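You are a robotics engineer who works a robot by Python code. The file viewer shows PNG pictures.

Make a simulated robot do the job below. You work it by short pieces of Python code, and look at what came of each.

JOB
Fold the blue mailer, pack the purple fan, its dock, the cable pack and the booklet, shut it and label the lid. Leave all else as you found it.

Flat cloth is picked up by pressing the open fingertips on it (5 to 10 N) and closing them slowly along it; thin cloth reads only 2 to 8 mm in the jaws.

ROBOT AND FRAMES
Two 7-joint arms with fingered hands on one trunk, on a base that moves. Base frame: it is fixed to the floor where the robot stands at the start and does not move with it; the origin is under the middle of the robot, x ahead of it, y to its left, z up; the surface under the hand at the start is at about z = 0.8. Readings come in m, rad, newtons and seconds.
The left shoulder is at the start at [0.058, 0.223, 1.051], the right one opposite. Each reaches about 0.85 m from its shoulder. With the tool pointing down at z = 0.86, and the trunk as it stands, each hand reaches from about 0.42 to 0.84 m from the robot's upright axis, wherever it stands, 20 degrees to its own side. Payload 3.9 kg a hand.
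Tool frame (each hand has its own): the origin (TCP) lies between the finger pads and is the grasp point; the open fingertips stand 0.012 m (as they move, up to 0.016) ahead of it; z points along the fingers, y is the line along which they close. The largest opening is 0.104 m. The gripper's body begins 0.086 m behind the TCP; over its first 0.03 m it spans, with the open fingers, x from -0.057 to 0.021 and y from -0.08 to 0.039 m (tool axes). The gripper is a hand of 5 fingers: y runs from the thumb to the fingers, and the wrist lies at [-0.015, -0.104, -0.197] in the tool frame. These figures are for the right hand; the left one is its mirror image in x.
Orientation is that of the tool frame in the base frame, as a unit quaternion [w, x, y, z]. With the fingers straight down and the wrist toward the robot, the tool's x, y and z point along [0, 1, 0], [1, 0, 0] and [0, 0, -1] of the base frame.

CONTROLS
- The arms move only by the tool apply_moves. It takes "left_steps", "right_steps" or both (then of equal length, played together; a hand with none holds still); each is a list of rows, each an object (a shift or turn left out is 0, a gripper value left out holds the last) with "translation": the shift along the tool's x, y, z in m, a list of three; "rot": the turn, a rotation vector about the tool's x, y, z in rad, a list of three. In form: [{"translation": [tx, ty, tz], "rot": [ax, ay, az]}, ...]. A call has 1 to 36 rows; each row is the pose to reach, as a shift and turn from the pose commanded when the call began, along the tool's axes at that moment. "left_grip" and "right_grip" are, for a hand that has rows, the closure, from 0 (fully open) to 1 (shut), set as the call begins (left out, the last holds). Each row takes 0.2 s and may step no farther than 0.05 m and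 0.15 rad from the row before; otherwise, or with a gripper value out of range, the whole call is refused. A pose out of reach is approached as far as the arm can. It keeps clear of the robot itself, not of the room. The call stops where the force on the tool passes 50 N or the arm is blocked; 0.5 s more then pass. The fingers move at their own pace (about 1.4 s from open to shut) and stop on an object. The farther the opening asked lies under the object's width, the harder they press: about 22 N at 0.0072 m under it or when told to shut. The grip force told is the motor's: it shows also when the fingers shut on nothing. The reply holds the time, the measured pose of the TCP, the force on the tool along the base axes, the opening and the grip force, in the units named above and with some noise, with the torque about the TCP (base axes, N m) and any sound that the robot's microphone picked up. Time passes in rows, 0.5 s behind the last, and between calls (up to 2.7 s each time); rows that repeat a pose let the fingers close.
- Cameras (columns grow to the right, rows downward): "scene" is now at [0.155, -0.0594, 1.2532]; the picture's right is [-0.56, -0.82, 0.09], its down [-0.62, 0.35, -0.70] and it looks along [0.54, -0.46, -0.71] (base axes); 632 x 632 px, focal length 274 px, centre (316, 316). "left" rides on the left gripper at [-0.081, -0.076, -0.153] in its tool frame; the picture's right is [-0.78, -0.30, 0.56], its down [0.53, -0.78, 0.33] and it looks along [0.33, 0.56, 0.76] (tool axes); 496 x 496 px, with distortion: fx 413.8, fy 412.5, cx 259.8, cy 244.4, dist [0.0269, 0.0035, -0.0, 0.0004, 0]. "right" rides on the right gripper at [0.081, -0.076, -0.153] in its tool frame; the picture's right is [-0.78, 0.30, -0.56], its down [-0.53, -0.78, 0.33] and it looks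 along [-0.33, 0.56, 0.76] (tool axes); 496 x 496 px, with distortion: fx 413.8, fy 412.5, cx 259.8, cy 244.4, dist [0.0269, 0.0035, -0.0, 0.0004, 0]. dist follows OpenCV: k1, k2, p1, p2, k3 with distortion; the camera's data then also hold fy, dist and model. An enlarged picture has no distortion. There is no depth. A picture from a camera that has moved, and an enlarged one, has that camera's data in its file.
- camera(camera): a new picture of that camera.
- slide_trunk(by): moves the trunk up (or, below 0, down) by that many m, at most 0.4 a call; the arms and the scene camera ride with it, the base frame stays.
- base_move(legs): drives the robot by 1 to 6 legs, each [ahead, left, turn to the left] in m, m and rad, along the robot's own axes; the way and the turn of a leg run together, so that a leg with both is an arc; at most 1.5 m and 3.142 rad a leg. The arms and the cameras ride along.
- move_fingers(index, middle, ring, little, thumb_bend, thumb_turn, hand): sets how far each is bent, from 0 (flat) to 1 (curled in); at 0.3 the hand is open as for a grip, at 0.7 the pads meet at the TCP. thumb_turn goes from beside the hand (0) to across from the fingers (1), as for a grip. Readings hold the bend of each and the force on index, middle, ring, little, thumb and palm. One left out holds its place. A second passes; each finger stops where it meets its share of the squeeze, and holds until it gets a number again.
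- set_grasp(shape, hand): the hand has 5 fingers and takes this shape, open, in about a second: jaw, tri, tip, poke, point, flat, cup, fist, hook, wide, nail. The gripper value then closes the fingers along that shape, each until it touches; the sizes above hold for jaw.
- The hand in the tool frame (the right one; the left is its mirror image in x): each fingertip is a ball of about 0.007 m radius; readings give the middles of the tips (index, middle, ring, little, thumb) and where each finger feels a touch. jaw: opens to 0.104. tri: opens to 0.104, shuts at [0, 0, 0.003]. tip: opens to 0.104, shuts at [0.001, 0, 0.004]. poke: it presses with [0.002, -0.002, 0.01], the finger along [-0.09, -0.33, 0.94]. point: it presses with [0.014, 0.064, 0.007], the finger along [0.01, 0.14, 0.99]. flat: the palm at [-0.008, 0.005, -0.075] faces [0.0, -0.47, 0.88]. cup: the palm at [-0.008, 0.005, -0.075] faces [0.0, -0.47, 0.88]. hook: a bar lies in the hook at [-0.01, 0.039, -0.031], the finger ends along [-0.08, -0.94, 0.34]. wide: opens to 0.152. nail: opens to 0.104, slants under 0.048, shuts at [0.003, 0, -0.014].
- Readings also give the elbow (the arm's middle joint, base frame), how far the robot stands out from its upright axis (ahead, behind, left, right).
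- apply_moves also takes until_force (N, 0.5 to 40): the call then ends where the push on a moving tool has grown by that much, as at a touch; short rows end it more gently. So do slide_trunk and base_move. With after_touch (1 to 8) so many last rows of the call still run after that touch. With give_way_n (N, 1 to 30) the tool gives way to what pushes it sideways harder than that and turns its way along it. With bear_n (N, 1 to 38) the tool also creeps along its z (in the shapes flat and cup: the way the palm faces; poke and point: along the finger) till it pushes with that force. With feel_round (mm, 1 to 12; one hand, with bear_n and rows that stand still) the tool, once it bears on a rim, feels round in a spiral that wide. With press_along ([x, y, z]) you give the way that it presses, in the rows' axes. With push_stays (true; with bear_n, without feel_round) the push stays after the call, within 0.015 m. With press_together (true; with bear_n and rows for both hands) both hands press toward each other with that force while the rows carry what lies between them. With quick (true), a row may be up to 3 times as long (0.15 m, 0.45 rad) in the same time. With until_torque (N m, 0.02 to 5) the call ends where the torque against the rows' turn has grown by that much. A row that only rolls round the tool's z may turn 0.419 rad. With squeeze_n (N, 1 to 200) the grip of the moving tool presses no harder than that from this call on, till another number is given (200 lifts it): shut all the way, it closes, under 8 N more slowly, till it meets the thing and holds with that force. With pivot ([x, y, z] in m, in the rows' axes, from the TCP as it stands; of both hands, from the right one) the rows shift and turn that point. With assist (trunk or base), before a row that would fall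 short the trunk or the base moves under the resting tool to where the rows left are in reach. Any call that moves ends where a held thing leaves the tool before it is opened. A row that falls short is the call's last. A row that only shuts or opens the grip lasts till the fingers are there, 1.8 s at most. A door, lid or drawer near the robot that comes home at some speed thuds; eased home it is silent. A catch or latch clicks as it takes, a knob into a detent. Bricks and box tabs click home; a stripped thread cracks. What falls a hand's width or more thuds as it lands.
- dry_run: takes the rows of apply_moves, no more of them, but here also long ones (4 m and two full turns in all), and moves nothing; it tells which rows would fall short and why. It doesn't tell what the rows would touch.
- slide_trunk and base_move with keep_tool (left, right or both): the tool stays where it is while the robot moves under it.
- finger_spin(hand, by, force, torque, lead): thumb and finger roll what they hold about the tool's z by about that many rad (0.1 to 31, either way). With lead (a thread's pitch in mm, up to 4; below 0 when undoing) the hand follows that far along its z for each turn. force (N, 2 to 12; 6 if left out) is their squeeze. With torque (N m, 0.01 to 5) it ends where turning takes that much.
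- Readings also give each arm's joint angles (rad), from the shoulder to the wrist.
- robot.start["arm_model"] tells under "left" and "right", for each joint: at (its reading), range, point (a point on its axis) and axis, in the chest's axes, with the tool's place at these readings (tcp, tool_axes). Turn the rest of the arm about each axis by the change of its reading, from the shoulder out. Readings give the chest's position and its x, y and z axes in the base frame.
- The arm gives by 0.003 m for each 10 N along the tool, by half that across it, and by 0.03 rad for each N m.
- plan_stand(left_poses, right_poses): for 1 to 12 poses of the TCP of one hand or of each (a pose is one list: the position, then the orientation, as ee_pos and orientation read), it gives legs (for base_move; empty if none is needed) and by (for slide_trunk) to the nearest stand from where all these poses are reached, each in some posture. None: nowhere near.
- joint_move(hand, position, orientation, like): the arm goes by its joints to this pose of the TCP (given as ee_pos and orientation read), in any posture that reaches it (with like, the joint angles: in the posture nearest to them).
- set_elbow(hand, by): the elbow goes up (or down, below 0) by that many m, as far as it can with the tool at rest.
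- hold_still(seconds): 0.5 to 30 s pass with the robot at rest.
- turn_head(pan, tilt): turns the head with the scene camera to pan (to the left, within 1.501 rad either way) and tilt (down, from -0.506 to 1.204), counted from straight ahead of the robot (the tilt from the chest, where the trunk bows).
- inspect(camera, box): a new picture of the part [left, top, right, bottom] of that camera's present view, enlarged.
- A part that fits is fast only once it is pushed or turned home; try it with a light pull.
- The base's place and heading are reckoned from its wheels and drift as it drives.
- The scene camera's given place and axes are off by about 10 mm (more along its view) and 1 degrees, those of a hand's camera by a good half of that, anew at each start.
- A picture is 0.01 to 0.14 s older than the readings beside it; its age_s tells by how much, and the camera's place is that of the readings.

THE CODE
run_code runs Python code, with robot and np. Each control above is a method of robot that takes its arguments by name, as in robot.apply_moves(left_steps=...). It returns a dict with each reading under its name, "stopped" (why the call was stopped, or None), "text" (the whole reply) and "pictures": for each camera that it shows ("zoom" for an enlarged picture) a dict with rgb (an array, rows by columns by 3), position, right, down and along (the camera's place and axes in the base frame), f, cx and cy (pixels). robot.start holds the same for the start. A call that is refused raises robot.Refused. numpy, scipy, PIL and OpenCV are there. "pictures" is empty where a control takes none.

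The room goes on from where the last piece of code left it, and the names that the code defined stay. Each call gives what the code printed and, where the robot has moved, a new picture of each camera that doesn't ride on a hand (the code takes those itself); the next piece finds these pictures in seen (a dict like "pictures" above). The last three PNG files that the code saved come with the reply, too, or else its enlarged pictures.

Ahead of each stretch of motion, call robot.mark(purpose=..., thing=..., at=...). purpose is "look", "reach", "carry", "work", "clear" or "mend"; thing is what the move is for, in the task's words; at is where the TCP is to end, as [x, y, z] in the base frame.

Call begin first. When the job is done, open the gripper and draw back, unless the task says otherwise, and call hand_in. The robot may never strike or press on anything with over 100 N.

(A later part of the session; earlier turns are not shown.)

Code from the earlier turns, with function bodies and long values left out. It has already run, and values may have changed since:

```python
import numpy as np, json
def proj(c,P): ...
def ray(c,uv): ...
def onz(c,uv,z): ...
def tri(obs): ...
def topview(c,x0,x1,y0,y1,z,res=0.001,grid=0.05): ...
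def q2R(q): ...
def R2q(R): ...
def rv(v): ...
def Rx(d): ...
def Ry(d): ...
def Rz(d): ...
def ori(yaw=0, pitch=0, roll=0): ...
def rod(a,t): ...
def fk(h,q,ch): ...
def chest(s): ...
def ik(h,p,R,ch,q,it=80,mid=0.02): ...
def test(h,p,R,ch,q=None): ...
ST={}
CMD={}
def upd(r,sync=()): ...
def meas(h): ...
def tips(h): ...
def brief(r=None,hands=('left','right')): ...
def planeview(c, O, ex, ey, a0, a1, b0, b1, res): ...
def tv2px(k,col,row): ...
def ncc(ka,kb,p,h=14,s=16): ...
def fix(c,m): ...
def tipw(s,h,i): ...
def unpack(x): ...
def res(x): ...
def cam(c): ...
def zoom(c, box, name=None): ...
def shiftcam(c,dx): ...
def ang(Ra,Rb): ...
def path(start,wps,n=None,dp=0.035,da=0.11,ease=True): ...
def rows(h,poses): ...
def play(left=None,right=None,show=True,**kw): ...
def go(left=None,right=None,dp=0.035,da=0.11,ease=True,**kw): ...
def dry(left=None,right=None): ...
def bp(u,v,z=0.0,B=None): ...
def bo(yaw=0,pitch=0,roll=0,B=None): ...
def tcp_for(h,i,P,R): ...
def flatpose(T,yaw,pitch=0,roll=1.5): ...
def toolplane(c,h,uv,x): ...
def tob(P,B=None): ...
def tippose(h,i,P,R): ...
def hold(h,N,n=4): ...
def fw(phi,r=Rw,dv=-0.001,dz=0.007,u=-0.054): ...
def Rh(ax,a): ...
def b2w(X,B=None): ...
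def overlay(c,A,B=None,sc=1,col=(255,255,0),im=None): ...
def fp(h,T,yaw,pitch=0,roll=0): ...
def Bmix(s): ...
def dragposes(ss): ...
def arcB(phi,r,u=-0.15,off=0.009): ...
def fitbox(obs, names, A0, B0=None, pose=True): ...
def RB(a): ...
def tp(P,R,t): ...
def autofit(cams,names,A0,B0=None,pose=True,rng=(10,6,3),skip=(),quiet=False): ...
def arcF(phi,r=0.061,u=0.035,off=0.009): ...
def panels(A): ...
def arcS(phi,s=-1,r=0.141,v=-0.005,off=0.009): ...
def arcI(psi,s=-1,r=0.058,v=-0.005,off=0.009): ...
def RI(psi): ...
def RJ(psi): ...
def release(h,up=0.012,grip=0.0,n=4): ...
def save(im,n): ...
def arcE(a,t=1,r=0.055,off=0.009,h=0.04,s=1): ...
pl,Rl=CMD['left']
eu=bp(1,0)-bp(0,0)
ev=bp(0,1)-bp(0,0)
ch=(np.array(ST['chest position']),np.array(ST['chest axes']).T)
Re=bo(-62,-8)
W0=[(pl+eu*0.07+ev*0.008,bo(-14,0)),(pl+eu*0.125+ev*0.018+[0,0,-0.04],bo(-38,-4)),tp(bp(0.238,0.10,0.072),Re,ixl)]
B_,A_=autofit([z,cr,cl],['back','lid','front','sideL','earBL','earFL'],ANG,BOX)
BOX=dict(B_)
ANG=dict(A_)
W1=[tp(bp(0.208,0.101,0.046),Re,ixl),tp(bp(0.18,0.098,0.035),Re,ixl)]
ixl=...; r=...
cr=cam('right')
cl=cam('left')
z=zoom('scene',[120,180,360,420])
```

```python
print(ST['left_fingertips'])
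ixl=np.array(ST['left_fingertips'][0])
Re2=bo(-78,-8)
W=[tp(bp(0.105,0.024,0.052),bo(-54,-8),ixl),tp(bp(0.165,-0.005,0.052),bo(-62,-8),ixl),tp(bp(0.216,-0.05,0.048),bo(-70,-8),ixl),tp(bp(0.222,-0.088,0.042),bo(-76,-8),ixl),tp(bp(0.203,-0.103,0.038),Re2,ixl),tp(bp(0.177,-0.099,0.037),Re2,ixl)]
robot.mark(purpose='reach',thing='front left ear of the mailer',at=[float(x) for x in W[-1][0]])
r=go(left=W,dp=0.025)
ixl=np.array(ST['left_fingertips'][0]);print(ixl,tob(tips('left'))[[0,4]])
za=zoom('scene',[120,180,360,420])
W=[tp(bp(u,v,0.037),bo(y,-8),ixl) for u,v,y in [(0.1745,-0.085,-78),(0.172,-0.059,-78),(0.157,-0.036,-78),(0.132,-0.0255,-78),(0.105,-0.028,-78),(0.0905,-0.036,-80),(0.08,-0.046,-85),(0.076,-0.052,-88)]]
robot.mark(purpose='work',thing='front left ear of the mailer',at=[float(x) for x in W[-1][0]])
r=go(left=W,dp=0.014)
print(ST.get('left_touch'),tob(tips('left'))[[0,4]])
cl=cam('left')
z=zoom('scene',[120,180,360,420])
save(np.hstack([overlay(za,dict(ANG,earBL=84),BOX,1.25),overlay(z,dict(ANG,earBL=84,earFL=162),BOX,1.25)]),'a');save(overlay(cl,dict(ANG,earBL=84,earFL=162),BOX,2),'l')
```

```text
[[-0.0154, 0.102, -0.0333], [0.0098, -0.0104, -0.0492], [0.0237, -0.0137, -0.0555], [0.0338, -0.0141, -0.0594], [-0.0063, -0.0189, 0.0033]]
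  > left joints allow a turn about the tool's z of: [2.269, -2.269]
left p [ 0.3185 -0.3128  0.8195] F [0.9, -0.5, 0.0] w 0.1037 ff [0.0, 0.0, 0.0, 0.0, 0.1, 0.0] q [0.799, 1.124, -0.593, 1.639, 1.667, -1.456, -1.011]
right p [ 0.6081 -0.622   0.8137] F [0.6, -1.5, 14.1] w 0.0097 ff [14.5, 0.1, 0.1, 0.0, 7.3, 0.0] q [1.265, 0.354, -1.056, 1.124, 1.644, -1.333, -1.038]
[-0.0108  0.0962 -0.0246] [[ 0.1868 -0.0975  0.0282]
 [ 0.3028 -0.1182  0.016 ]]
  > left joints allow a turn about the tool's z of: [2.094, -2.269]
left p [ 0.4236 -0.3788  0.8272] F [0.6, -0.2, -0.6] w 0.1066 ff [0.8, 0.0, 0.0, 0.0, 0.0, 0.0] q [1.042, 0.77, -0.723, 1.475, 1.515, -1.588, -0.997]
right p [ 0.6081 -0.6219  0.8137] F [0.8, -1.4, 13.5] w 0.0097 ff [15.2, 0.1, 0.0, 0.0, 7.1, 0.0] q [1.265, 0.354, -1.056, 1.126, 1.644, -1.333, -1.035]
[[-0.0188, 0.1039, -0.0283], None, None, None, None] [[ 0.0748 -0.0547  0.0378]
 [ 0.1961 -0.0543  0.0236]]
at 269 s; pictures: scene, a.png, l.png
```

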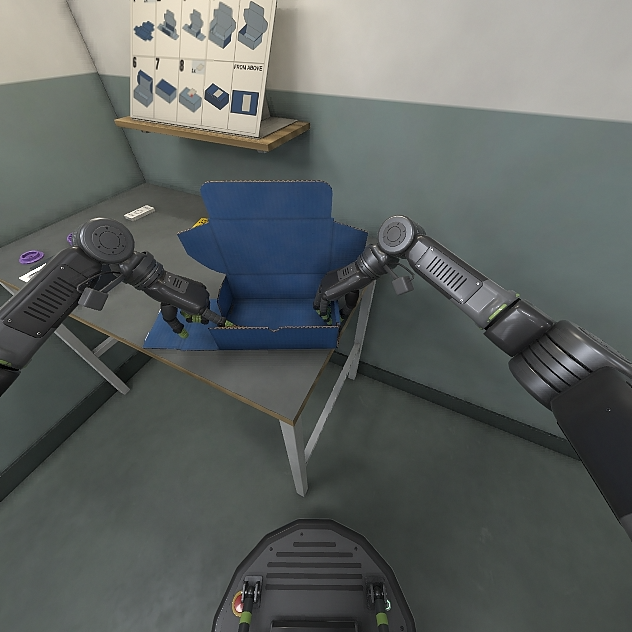

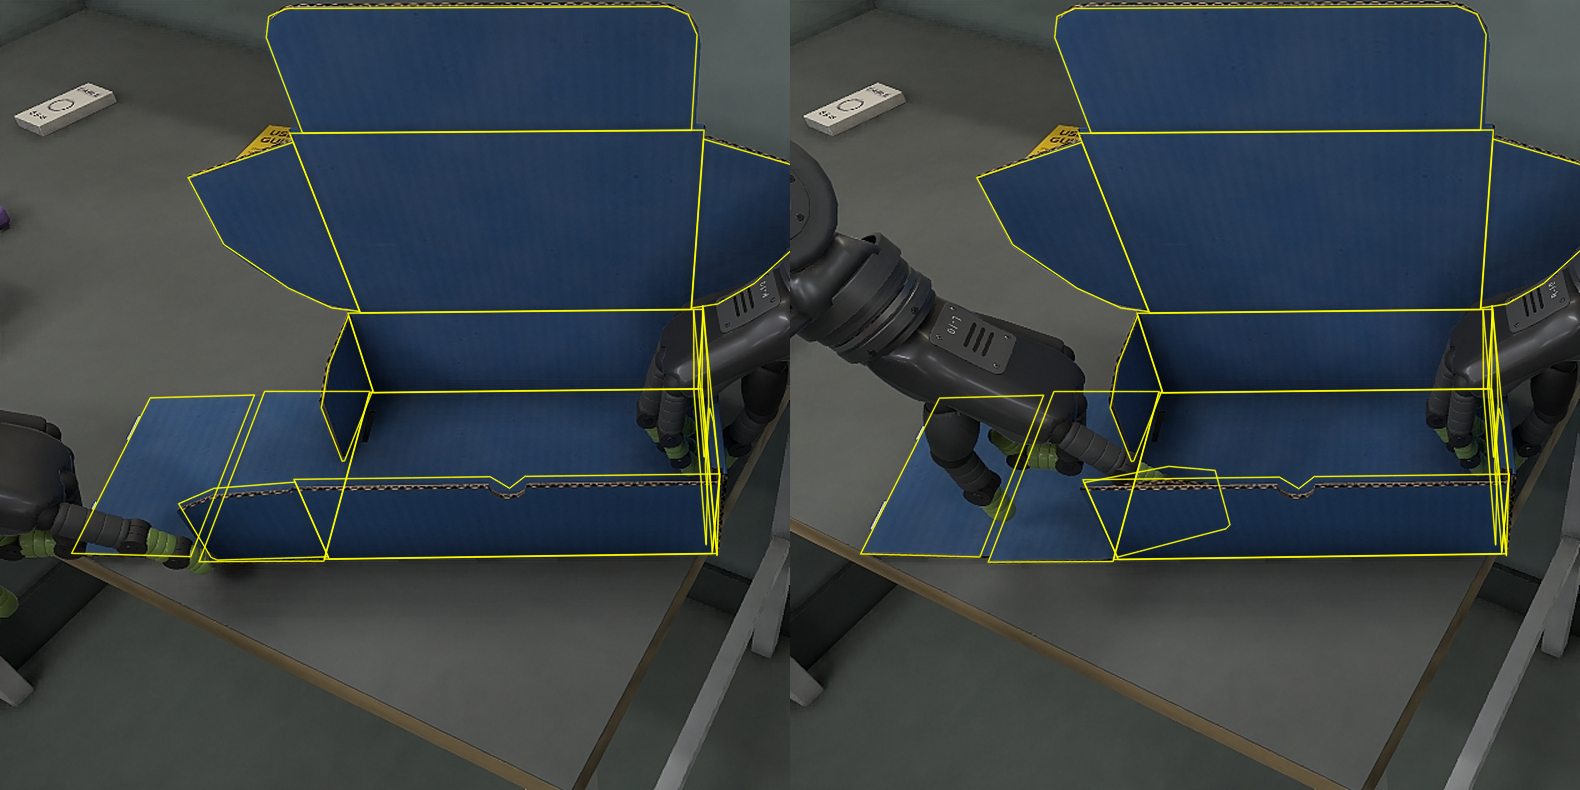

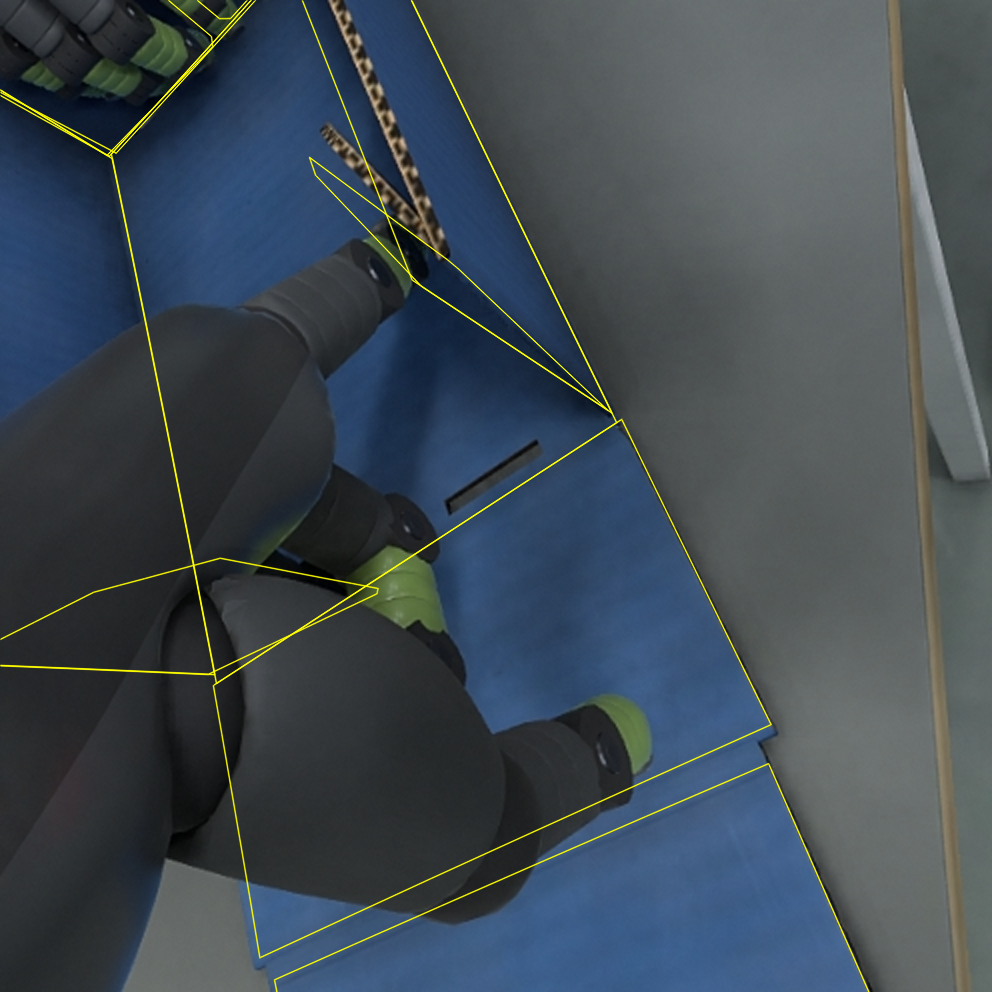

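```python
ixl=np.array([-0.0108,0.0962,-0.0246])
B2=dict(c=BOX['c']+0.10*eu[:2],th=BOX['th'])
def arcSB(phi,B,s=1,r=0.141,v=-0.005,off=0.009):
    a=np.radians(phi);return bp(s*(0.1255+r*np.cos(a)+off*np.sin(a)),v,r*np.sin(a)-off*np.cos(a),B)
for yw in (-68,-55):
    Rw_=bo(yw,4)
    W=[tp(bp(0.31,-0.058,0.02,B2),Rw_,ixl),tp(bp(0.303,-0.058,-0.018,B2),Rw_,ixl),tp(bp(0.267,-0.058,-0.019,B2),Rw_,ixl)]+[tp(arcSB(a,B2,v=-0.058+a/88*0.045),bo(yw-a/88*(80+yw),4-a*0.12),ixl) for a in (20,45,70,88)]+[(bp(0.11,0,0.09,B2),bo(-90,5)),(bp(0.122,0,0.012,B2),bo(-90,0))]
    dry(left=W)
    q=ST['left_joint angles']
    for p_,R_ in W: q=test('left',p_,R_,ch,q)
pr,Rr=CMD['right'];dry(right=[(pr+0.1*eu+[0,0,0.012],Rr)])
```

```text
every row is in reach
left fingertips at the last pose, as now bent (base frame): [[0.473, -0.413, 0.841], [0.445, -0.303, 0.862], [0.456, -0.293, 0.868], [0.465, -0.289, 0.872], [0.428, -0.304, 0.81]]
left [ 0.24 -0.11  0.79] err 0.000 0.000 [ 1.1   1.03 -0.66  0.51  1.79 -1.67 -1.79] elbow [ 0.04 -0.3   1.01] wrist [ 0.16 -0.02  0.98]
left [ 0.24 -0.12  0.75] err 0.000 0.000 [ 1.04  0.98 -0.6   0.46  1.74 -1.63 -1.85] elbow [ 0.05 -0.31  0.99] wrist [ 0.16 -0.03  0.94]
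left [ 0.26 -0.15  0.75] err 0.000 0.000 [ 0.84  1.04 -0.52  0.78  1.82 -1.53 -1.66] elbow [ 0.01 -0.31  0.98] wrist [ 0.18 -0.06  0.94]
left [ 0.27 -0.15  0.82] err 0.000 0.000 [ 1.07  1.1  -0.74  0.83  1.87 -1.59 -1.58] elbow [ 0.02 -0.3   1.01] wrist [ 0.2  -0.06  1.01]
left [ 0.3  -0.16  0.87] err 0.000 0.000 [ 1.33  1.11 -1.    0.91  1.91 -1.62 -1.48] elbow [ 0.03 -0.29  1.05] wrist [ 0.24 -0.08  1.07]
left [ 0.34 -0.19  0.92] err 0.000 0.000 [ 1.52  1.06 -1.18  1.01  1.93 -1.63 -1.35] elbow [ 0.05 -0.29  1.07] wrist [ 0.29 -0.12  1.12]
left [ 0.37 -0.22  0.93] err 0.000 0.000 [ 1.59  1.   -1.25  1.07  1.92 -1.61 -1.27] elbow [ 0.07 -0.29  1.08] wrist [ 0.33 -0.15  1.14]
left [ 0.45 -0.33  0.89] err 0.000 0.000 [ 1.38  0.82 -1.04  1.1   1.95 -1.55 -1.29] elbow [ 0.12 -0.31  1.03] wrist [ 0.4  -0.21  1.08]
left [ 0.44 -0.32  0.81] err 0.000 0.000 [ 1.26  0.79 -1.04  1.07  1.84 -1.48 -1.37] elbow [ 0.12 -0.32  1.01] wrist [ 0.41 -0.22  1.01]
every row is in reach
left fingertips at the last pose, as now bent (base frame): [[0.473, -0.413, 0.841], [0.445, -0.303, 0.862], [0.456, -0.293, 0.868], [0.465, -0.289, 0.872], [0.428, -0.304, 0.81]]
left [ 0.22 -0.13  0.79] err 0.000 0.000 [ 0.62  1.16 -0.27  0.96  1.83 -1.46 -1.43] elbow [-0.04 -0.32  0.99] wrist [ 0.12 -0.06  0.98]
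left [ 0.23 -0.13  0.75] err 0.000 0.000 [ 0.56  1.1  -0.22  0.93  1.78 -1.43 -1.47] elbow [-0.03 -0.32  0.97] wrist [ 0.13 -0.07  0.94]
left [ 0.24 -0.17  0.75] err 0.000 0.000 [ 0.43  1.09 -0.14  1.12  1.77 -1.36 -1.35] elbow [-0.05 -0.33  0.96] wrist [ 0.15 -0.1   0.94]
left [ 0.26 -0.16  0.82] err 0.000 0.000 [ 0.76  1.18 -0.45  1.08  1.84 -1.46 -1.34] elbow [-0.03 -0.31  1.  ] wrist [ 0.18 -0.09  1.01]
left [ 0.29 -0.17  0.87] err 0.000 0.000 [ 1.19  1.17 -0.86  1.06  1.89 -1.55 -1.32] elbow [ 0.   -0.3   1.04] wrist [ 0.23 -0.09  1.07]
left [ 0.34 -0.2   0.92] err 0.000 0.000 [ 1.48  1.09 -1.14  1.07  1.92 -1.6  -1.29] elbow [ 0.04 -0.29  1.07] wrist [ 0.29 -0.12  1.12]
left [ 0.37 -0.22  0.93] err 0.000 0.000 [ 1.59  1.   -1.25  1.07  1.92 -1.61 -1.27] elbow [ 0.07 -0.29  1.08] wrist [ 0.33 -0.15  1.14]
left [ 0.45 -0.33  0.89] err 0.000 0.000 [ 1.38  0.82 -1.04  1.1   1.95 -1.55 -1.29] elbow [ 0.12 -0.31  1.03] wrist [ 0.4  -0.21  1.08]
left [ 0.44 -0.32  0.81] err 0.000 0.000 [ 1.26  0.79 -1.04  1.07  1.84 -1.48 -1.37] elbow [ 0.12 -0.32  1.01] wrist [ 0.41 -0.22  1.01]
every row is in reach
right fingertips at the last pose, as now bent (base frame): [[0.55, -0.528, 0.812], [0.564, -0.519, 0.813], [0.579, -0.511, 0.816], [0.592, -0.504, 0.829], [0.563, -0.543, 0.814]]
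at 269 s; pictures: scene
```

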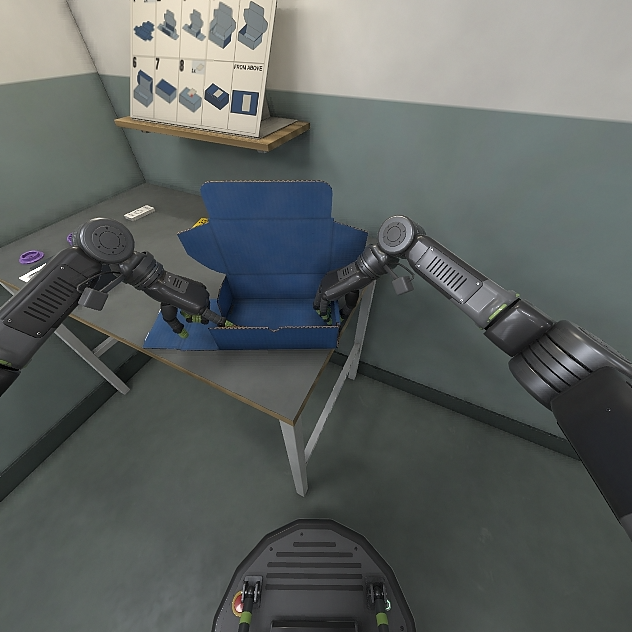

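```python
Rw_=bo(-60,4)
Wrel=[tp(bp(0.10,-0.027,0.042),bo(-84,-8),ixl),tp(bp(0.17,-0.02,0.047),bo(-76,-6),ixl),tp(bp(0.27,-0.042,0.045),bo(-65,0),ixl),tp(bp(0.312,-0.058,0.022),Rw_,ixl)]
n=17
PL=path(CMD['left'],Wrel,n)
t=np.clip((np.arange(1,n+1)-3)/(n-3),0,1);s=3*t**2-2*t**3
PL=[(p_+0.10*eu*k,R_) for (p_,R_),k in zip(PL,s)]
pr,Rr=CMD['right']
PR=[(pr+0.10*eu*k+[0,0,0.011*min(1,(i+1)/3)],Rr) for i,k in enumerate(s)]
print(max(np.linalg.norm(b[0]-a[0]) for a,b in zip(PL,PL[1:])))
robot.mark(purpose='carry',thing='blue mailer (slide it so the left side wall overhangs)',at=[float(x) for x in PR[-1][0]])
r=play(left=PL,right=PR,right_grip=1.0,squeeze_n=14)
CMD['right']=meas('right')
cr=cam('right');cl=cam('left')
z=zoom('scene',[60,140,360,440])
B_,A_=autofit([z,cr,cl],['back','lid','front','sideL','earBL','earFL'],dict(ANG,earBL=84,earFL=84),B2,rng=(25,12,6,3))
save(overlay(z,A_,B_,1.5),'a');save(overlay(cl,A_,B_,2),'l')
print(tob(tips('right'),B_),tob(tips('left'),B_)[[0,4]])
```

```text
0.027880745833027666
right OFF by [-0.     -0.003  -0.0087] 0.016
  > left joints allow a turn about the tool's z of: [0.349, -1.047]
  > right joints allow a turn about the tool's z of: [2.967, -0.524]
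left p [ 0.2246 -0.1224  0.7907] F [1.2, 0.0, -0.1] w 0.1038 ff [0.0, 0.1, 0.0, 0.0, 0.0, 0.1] q [0.798, 1.147, -0.442, 0.819, 1.857, -1.536, -1.555]
right p [ 0.5605 -0.5371  0.8161] F [0.0, 1.1, -0.2] w 0.0082 ff [10.4, 2.3, 0.7, 0.1, 12.1, 0.0] q [1.295, 0.138, -1.087, 1.016, 1.555, -1.278, -0.935]
{'c': array([ 0.5056, -0.4234]), 'th': 25.82} {'back': 92.3, 'lid': 5.7, 'front': 89.2, 'sideR': 92.4, 'sideL': 1.4, 'earBR': 90.0, 'earFR': 90.0, 'inR': 180.0, 'earBL': 84.2, 'earFL': 258.0} 293 med 0.46
[[-0.1127 -0.0075  0.0091]
 [-0.1107  0.0083  0.0109]
 [-0.1109  0.0257  0.0134]
 [-0.1101  0.0412  0.0261]
 [-0.1306 -0.0035  0.0114]] [[ 0.3085 -0.0796  0.019 ]
 [ 0.4055 -0.1373 -0.0167]]
at 273 s; pictures: scene, a.png, l.png
```

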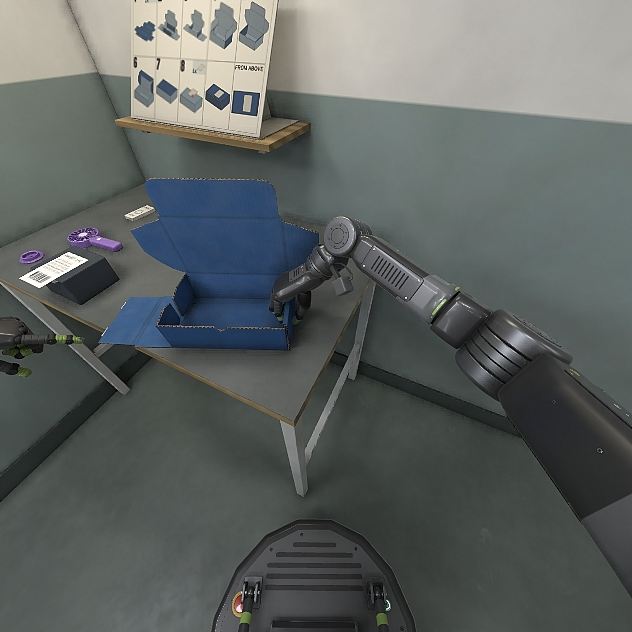

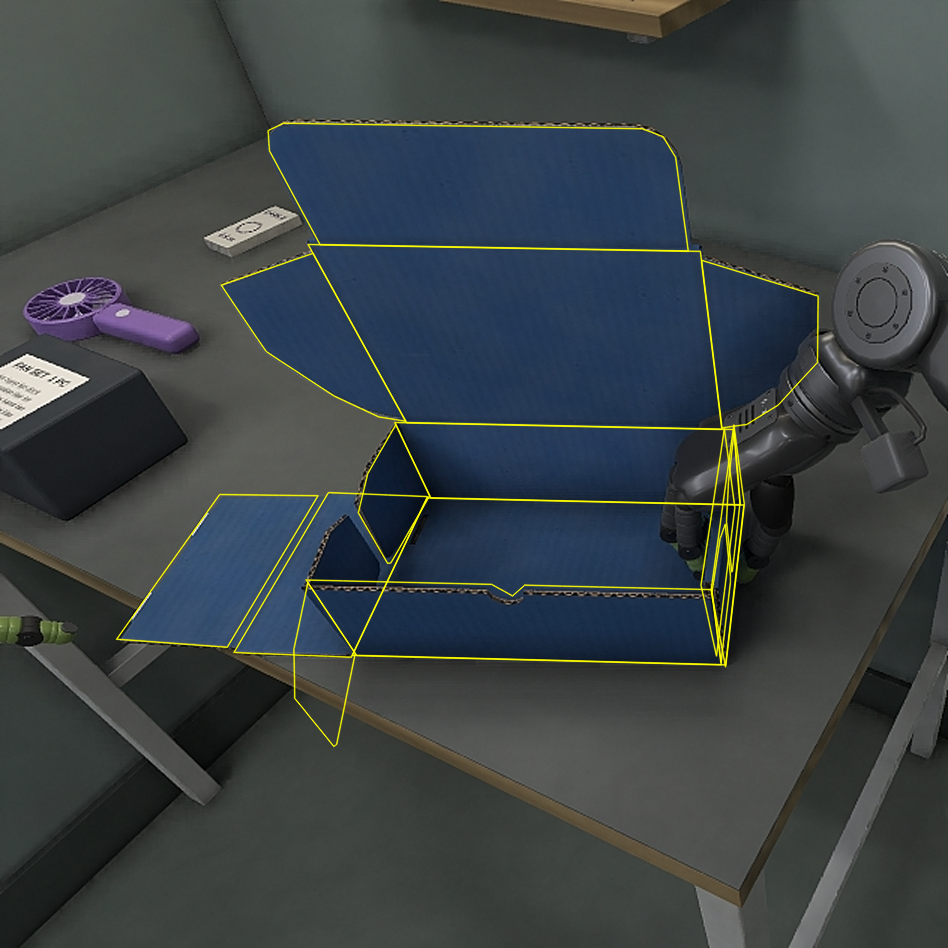

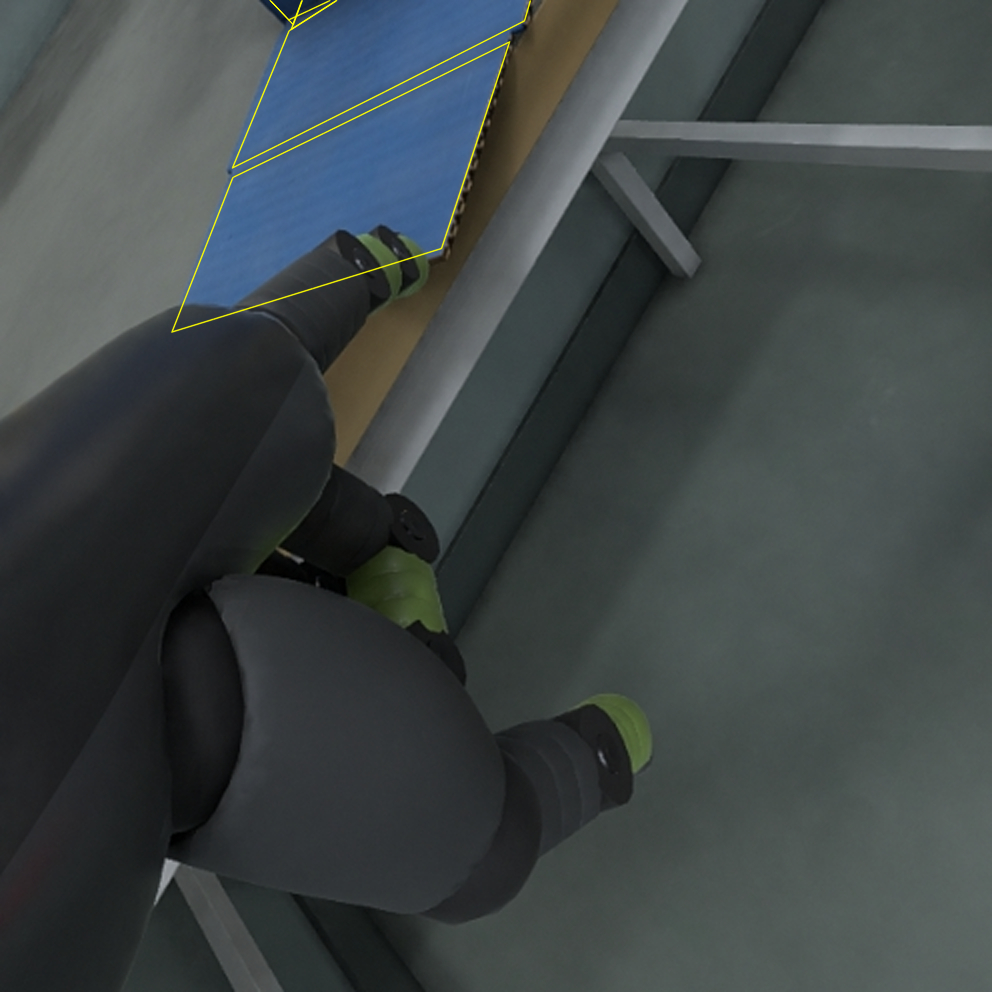

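```python
BOX=dict(B_);ANG=dict(A_,earFL=80,front=86);eu=bp(1,0)-bp(0,0);ev=bp(0,1)-bp(0,0)
Rw_=bo(-58,4)
pr,Rr=CMD['right']
PR=path(CMD['right'],[(pr+[0,0,0.012]+eu*0.002,bo(91,-5))],5)
WL=[tp(bp(0.306,-0.07,-0.008),Rw_,ixl),tp(bp(0.298,-0.066,-0.018),Rw_,ixl)]
PL=path(CMD['left'],WL,5)
robot.mark(purpose='reach',thing='floor of the mailer (hold down) and its left side wall',at=[float(x) for x in PR[-1][0]])
r=play(left=PL,right=PR,right_grip=0.0,squeeze_n=200,show=False)
print(ST['right_bend'])
robot.mark(purpose='work',thing='floor of the mailer (hold down)',at=[float(x) for x in PR[-1][0]-[0,0,0.008]])
r=hold('right',12,5)
print(tob(tips('right')),tob(tips('left'))[[0,4]])
cr=cam('right');cl=cam('left')
z=zoom('scene',[60,140,360,440])
B_,A_=autofit([z,cr,cl],['back','lid','front','sideL'],ANG,BOX,rng=(12,6,3))
save(overlay(z,A_,B_,1.5),'a');save(overlay(cl,A_,B_,2),'l')
```

```text
[0.37, 0.34, 0.36, 0.39, 0.38, 0.98]
right OFF by [ 0.0002  0.0018 -0.0109] 0.025
  > right joints allow a turn about the tool's z of: [2.793, -0.524]
left p [ 0.239  -0.1259  0.7522] F [0.4, -0.8, -0.3] w 0.1038 ff [0.0, 0.1, 0.0, 0.0, 0.0, 0.0] q [0.81, 1.063, -0.459, 0.728, 1.815, -1.501, -1.623]
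right p [ 0.5598 -0.5335  0.8172] F [-0.1, -2.9, 12.2] w 0.098 ff [0.0, 12.0, 0.0, 0.0, 0.1, 0.0] q [1.344, 0.113, -1.159, 1.023, 1.496, -1.265, -0.799]
[[-0.0654 -0.0068  0.0078]
 [-0.0651  0.011   0.006 ]
 [-0.0626  0.0274  0.0109]
 [-0.064   0.0426  0.0301]
 [-0.183   0.0018  0.016 ]] [[ 0.2987 -0.0689 -0.0195]
 [ 0.3962 -0.1258 -0.0552]]
{'c': array([ 0.5053, -0.4224]), 'th': 25.68} {'back': 92.0, 'lid': 6.1, 'front': 88.3, 'sideR': 92.4, 'sideL': 0.9, 'earBR': 90.0, 'earFR': 90.0, 'inR': 180.0, 'earBL': 84.2, 'earFL': 80.0} 307 med 0.46
at 277 s; pictures: scene, a.png, l.png
```

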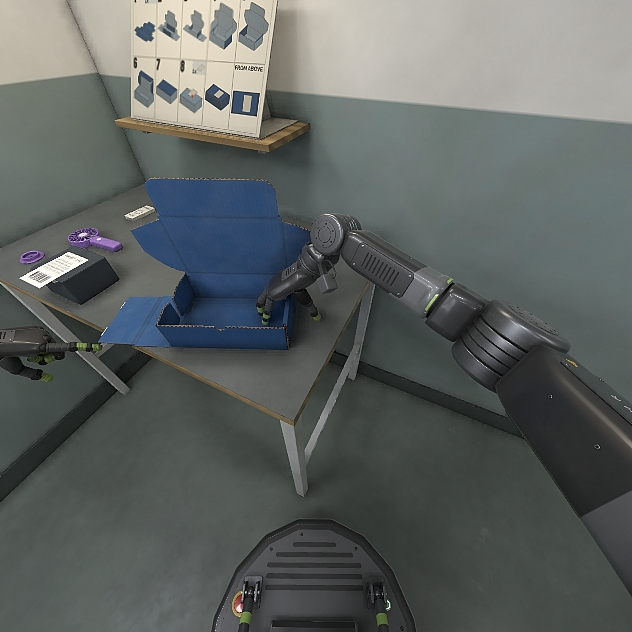

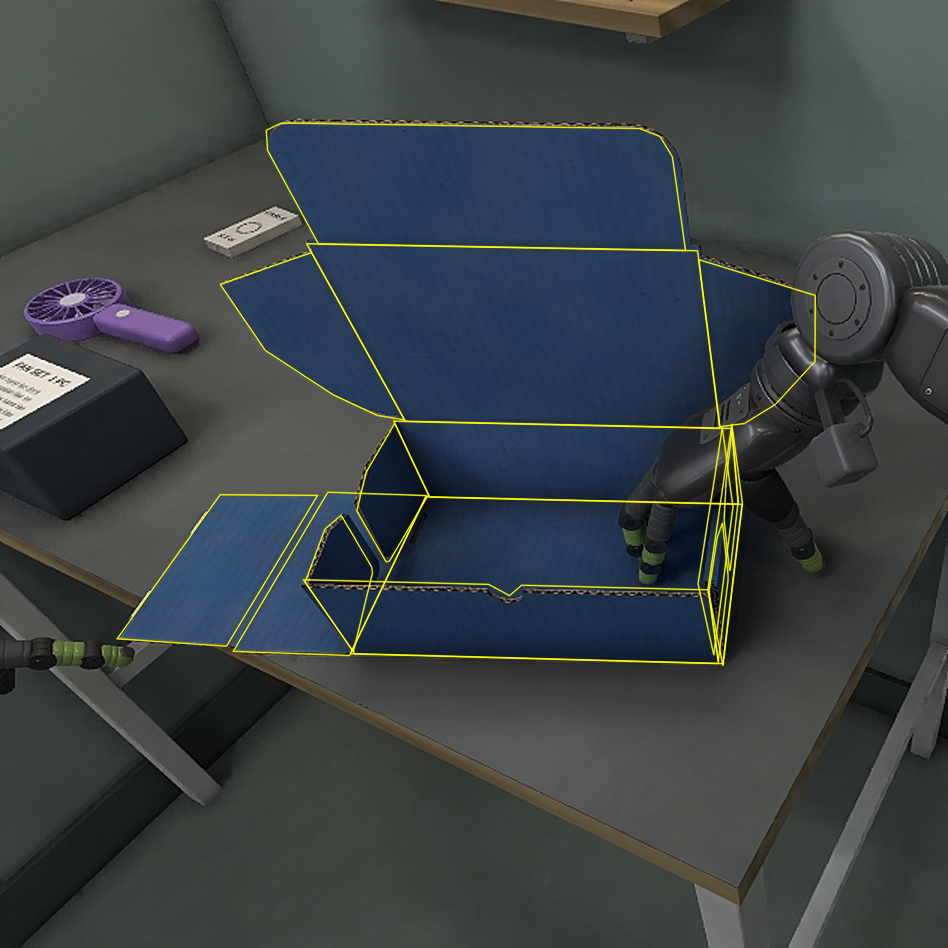

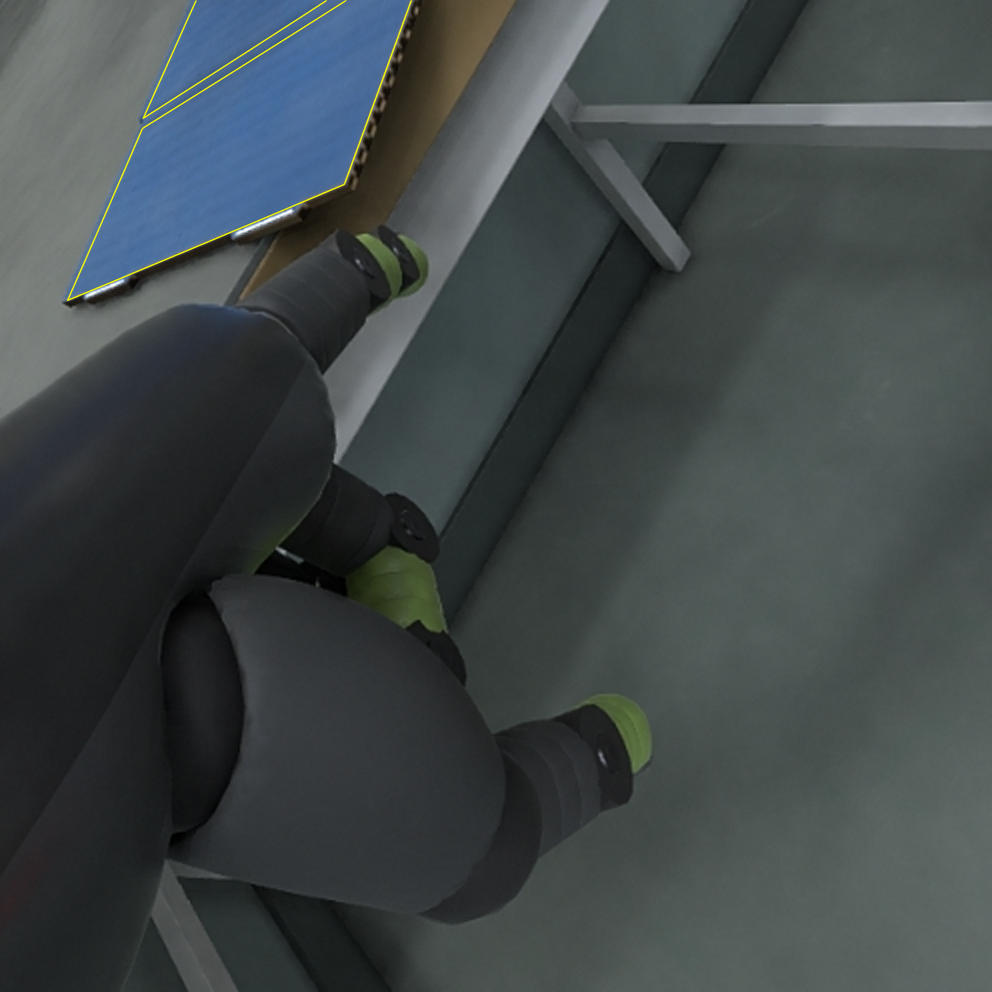

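```python
BOX=dict(B_);ANG=dict(A_);eu=bp(1,0)-bp(0,0);ev=bp(0,1)-bp(0,0)
PL=[tp(bp(0.286,-0.063,-0.021),Rw_,ixl),tp(bp(0.275,-0.061,-0.018),Rw_,ixl)]
for a in (1,8,16,25,34,43,52,61,69,76,82,87):
    PL.append(tp(arcS(a,s=1,r=np.interp(a,[0,30],[0.144,0.14]),v=np.interp(a,[5,85],[-0.06,-0.018])),bo(-58-a/88*20,4-a*0.15),ixl))
for a in (5,14,25):
    PL.append(tp(arcI(a,s=1,v=-0.015),bo(-79-a*0.1,-9),ixl))
robot.mark(purpose='work',thing='left side wall of the mailer',at=[float(x) for x in PL[-1][0]])
r=play(left=PL)
print(ST.get('left_touch'),tob(tips('left'))[[0,4]])
cr=cam('right');cl=cam('left')
z=zoom('scene',[80,160,340,420])
A=dict(ANG,sideL=90,inL=25,earFL=90,earBL=90)
save(np.hstack([z['rgb'],overlay(z,A,BOX)]),'a');save(np.hstack([overlay(cl,A,BOX,1.5),overlay(cr,A,BOX,1.5)]),'l')
```

```text
> left joints allow a turn about the tool's z of: [0.698, -4.363]
left p [ 0.3942 -0.2417  0.9297] F [-0.7, 0.1, -0.6] w 0.0984 ff [0.7, 0.0, 0.0, 0.1, 0.0, 0.1] q [1.339, 0.817, -0.672, 1.061, 1.52, -1.866, -1.246]
right p [ 0.5602 -0.5331  0.818 ] F [1.3, -1.8, 6.8] w 0.0969 ff [0.0, 5.8, 0.0, 0.1, 1.1, 0.0] q [1.347, 0.11, -1.161, 1.026, 1.485, -1.278, -0.785]
[[-0.0222, 0.0992, -0.0177], None, None, None, None] [[ 0.1154 -0.0252  0.1317]
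 [ 0.229  -0.031   0.1266]]
at 282 s; pictures: scene, a.png, l.png
```

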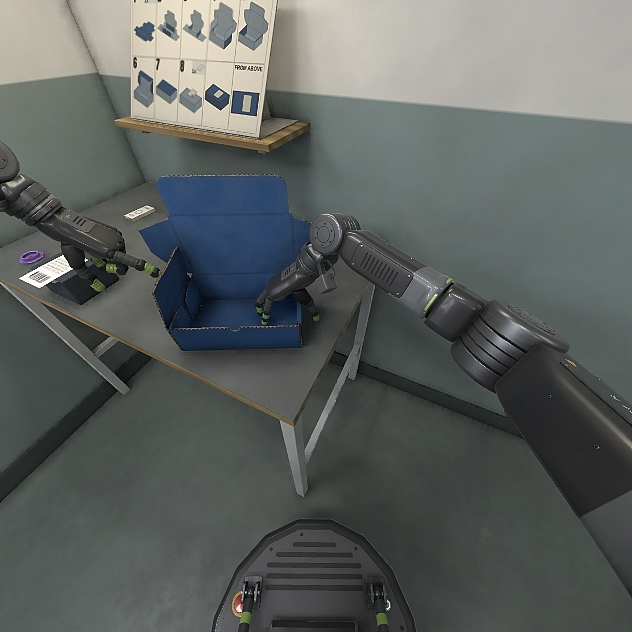

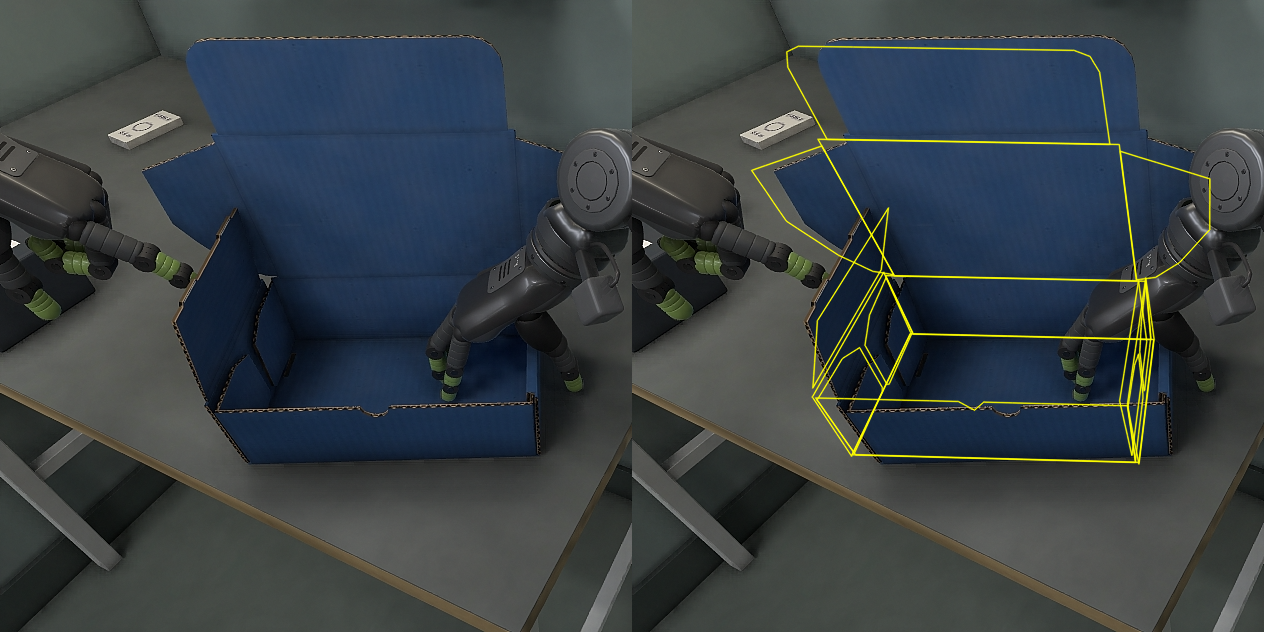

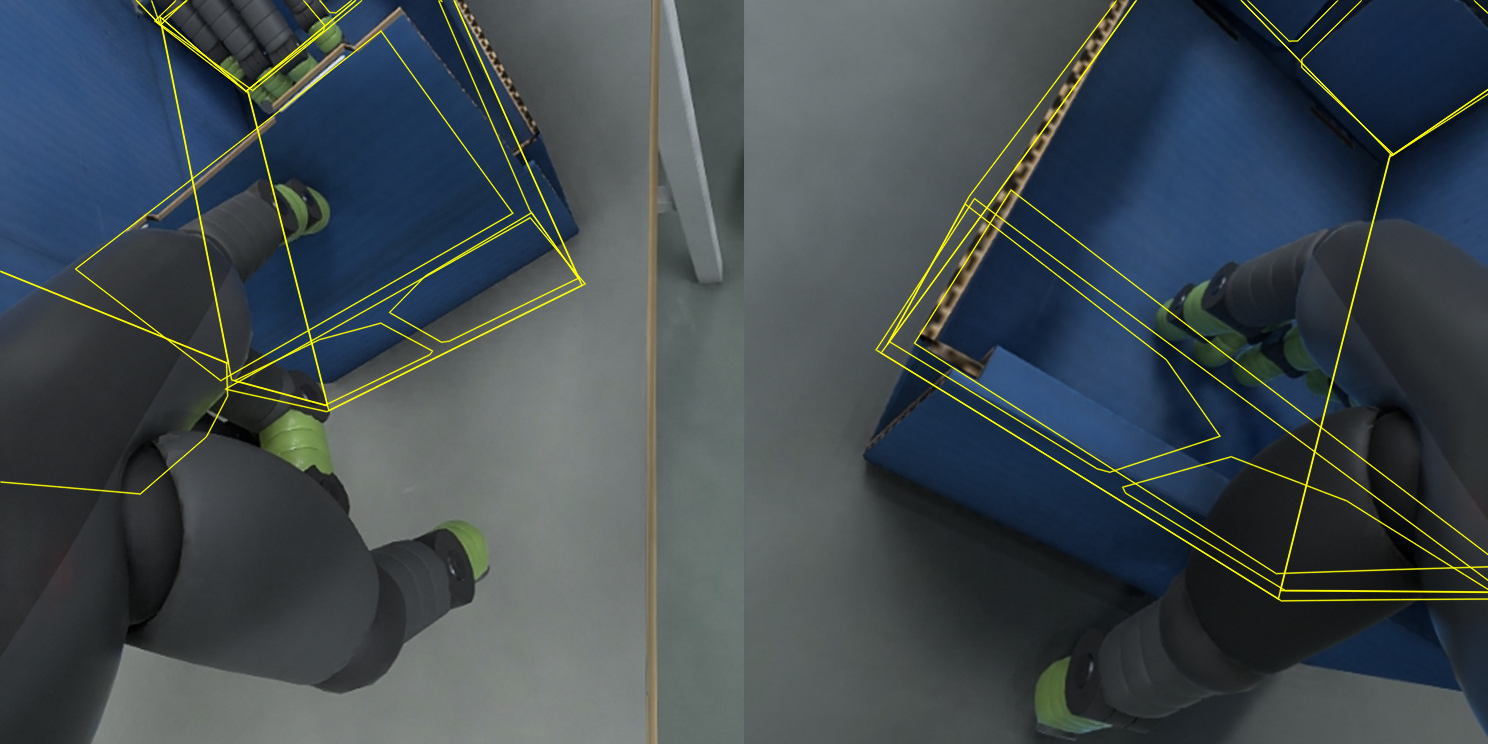

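```python
B0=dict(c=BOX['c']-0.022*eu[:2],th=BOX['th']+2)
B_,A_=autofit([z,cr,cl],['back','lid','front','sideL','inL'],dict(ANG,sideL=89,inL=3,earFL=90,earBL=90),B0,rng=(16,10,6,3))
save(overlay(z,A_,B_,1.5),'a');save(np.hstack([overlay(cl,A_,B_,1.5),overlay(cr,A_,B_,1.5)]),'l')
print(tob(tips('right'),B_),tob(tips('left'),B_)[[0,4]]);print(r['text'])
```

```text
{'c': array([ 0.514 , -0.4425]), 'th': 29.68} {'back': 86.5, 'lid': 9.7, 'front': 86.8, 'sideR': 92.4, 'sideL': 95.4, 'earBR': 90.0, 'earFR': 90.0, 'inR': 180.0, 'earBL': 90.0, 'earFL': 90.0, 'inL': -6.4} 335 med 0.68
[[-0.044  -0.0085  0.0079]
 [-0.0445  0.0089  0.0077]
 [-0.0435  0.0259  0.0108]
 [-0.0456  0.0409  0.03  ]
 [-0.1605 -0.0083  0.0181]] [[ 0.1386 -0.0147  0.1317]
 [ 0.2524 -0.0125  0.1266]]
t: 281.2
left_ee_pos: [0.3942, -0.2417, 0.9297]
left_orientation: [-0.074, 0.953, 0.294, -0.025]
left_force: [-0.7, 0.1, -0.6]
left_ft_torque: [-0.01, -0.01, -0.03]
left_gripper_width: 0.0984
left_grasp_force: 0.1
left_shape: fingers
left_bend: [0.04, 0.95, 0.95, 0.95, 0.62, 0.97]
left_finger forces: [0.7, 0.0, 0.0, 0.1, 0.0, 0.1]
left_fingertips: [[-0.0177, 0.0921, -0.0193], [0.0098, -0.0104, -0.0492], [0.0237, -0.0137, -0.0555], [0.0338, -0.0141, -0.0594], [-0.0063, -0.0189, 0.0033]]
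left_touch: [[-0.0222, 0.0992, -0.0177], -, -, -, -]
left_joint angles: [1.339, 0.817, -0.672, 1.061, 1.52, -1.866, -1.246]
left_elbow: [0.119, -0.318, 1.0332]
right_ee_pos: [0.5602, -0.5331, 0.818]
right_orientation: [0.01, -0.233, 0.972, -0.037]
right_force: [1.3, -1.8, 6.8]
right_still pressing with: 12
right_ft_torque: [0.31, 0.12, -0.05]
right_gripper_width: 0.0969
right_grasp_force: 0.0
right_shape: jaw
right_bend: [0.3, 0.3, 0.3, 0.3, 0.35, 0.97]
right_finger forces: [0.0, 5.8, 0.0, 0.1, 1.1, 0.0]
right_fingertips: [[0.0065, 0.0578, 0.0029], [-0.0109, 0.0581, 0.0031], [-0.0278, 0.0597, -0.0001], [-0.043, 0.0568, -0.0191], [0.0008, -0.059, 0.0016]]
right_touch: [-, [-0.0093, 0.0617, 0.011], -, -, [0.0056, -0.0312, -0.0587]]
right_joint angles: [1.347, 0.11, -1.161, 1.026, 1.485, -1.278, -0.785]
right_elbow: [0.5097, -0.8884, 0.9973]
left joints allow a turn about the tool's z of: [0.698, -4.363]
trunk travel left (down, up): [-0.216, 0.175]
robot x, y, heading: [0.0864, -0.8413, 0.474]
stands out: [0.627, 0.408, 0.531, 0.318]
chest position: [0.0895, -0.8368, 1.1003]
chest axes: [[0.8848, 0.4521, -0.1124], [-0.4552, 0.8904, -0.0015], [0.0994, 0.0525, 0.9937]]
head pan, tilt: [0.0, 0.719]
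at 282 s; pictures: a.png, l.png
```

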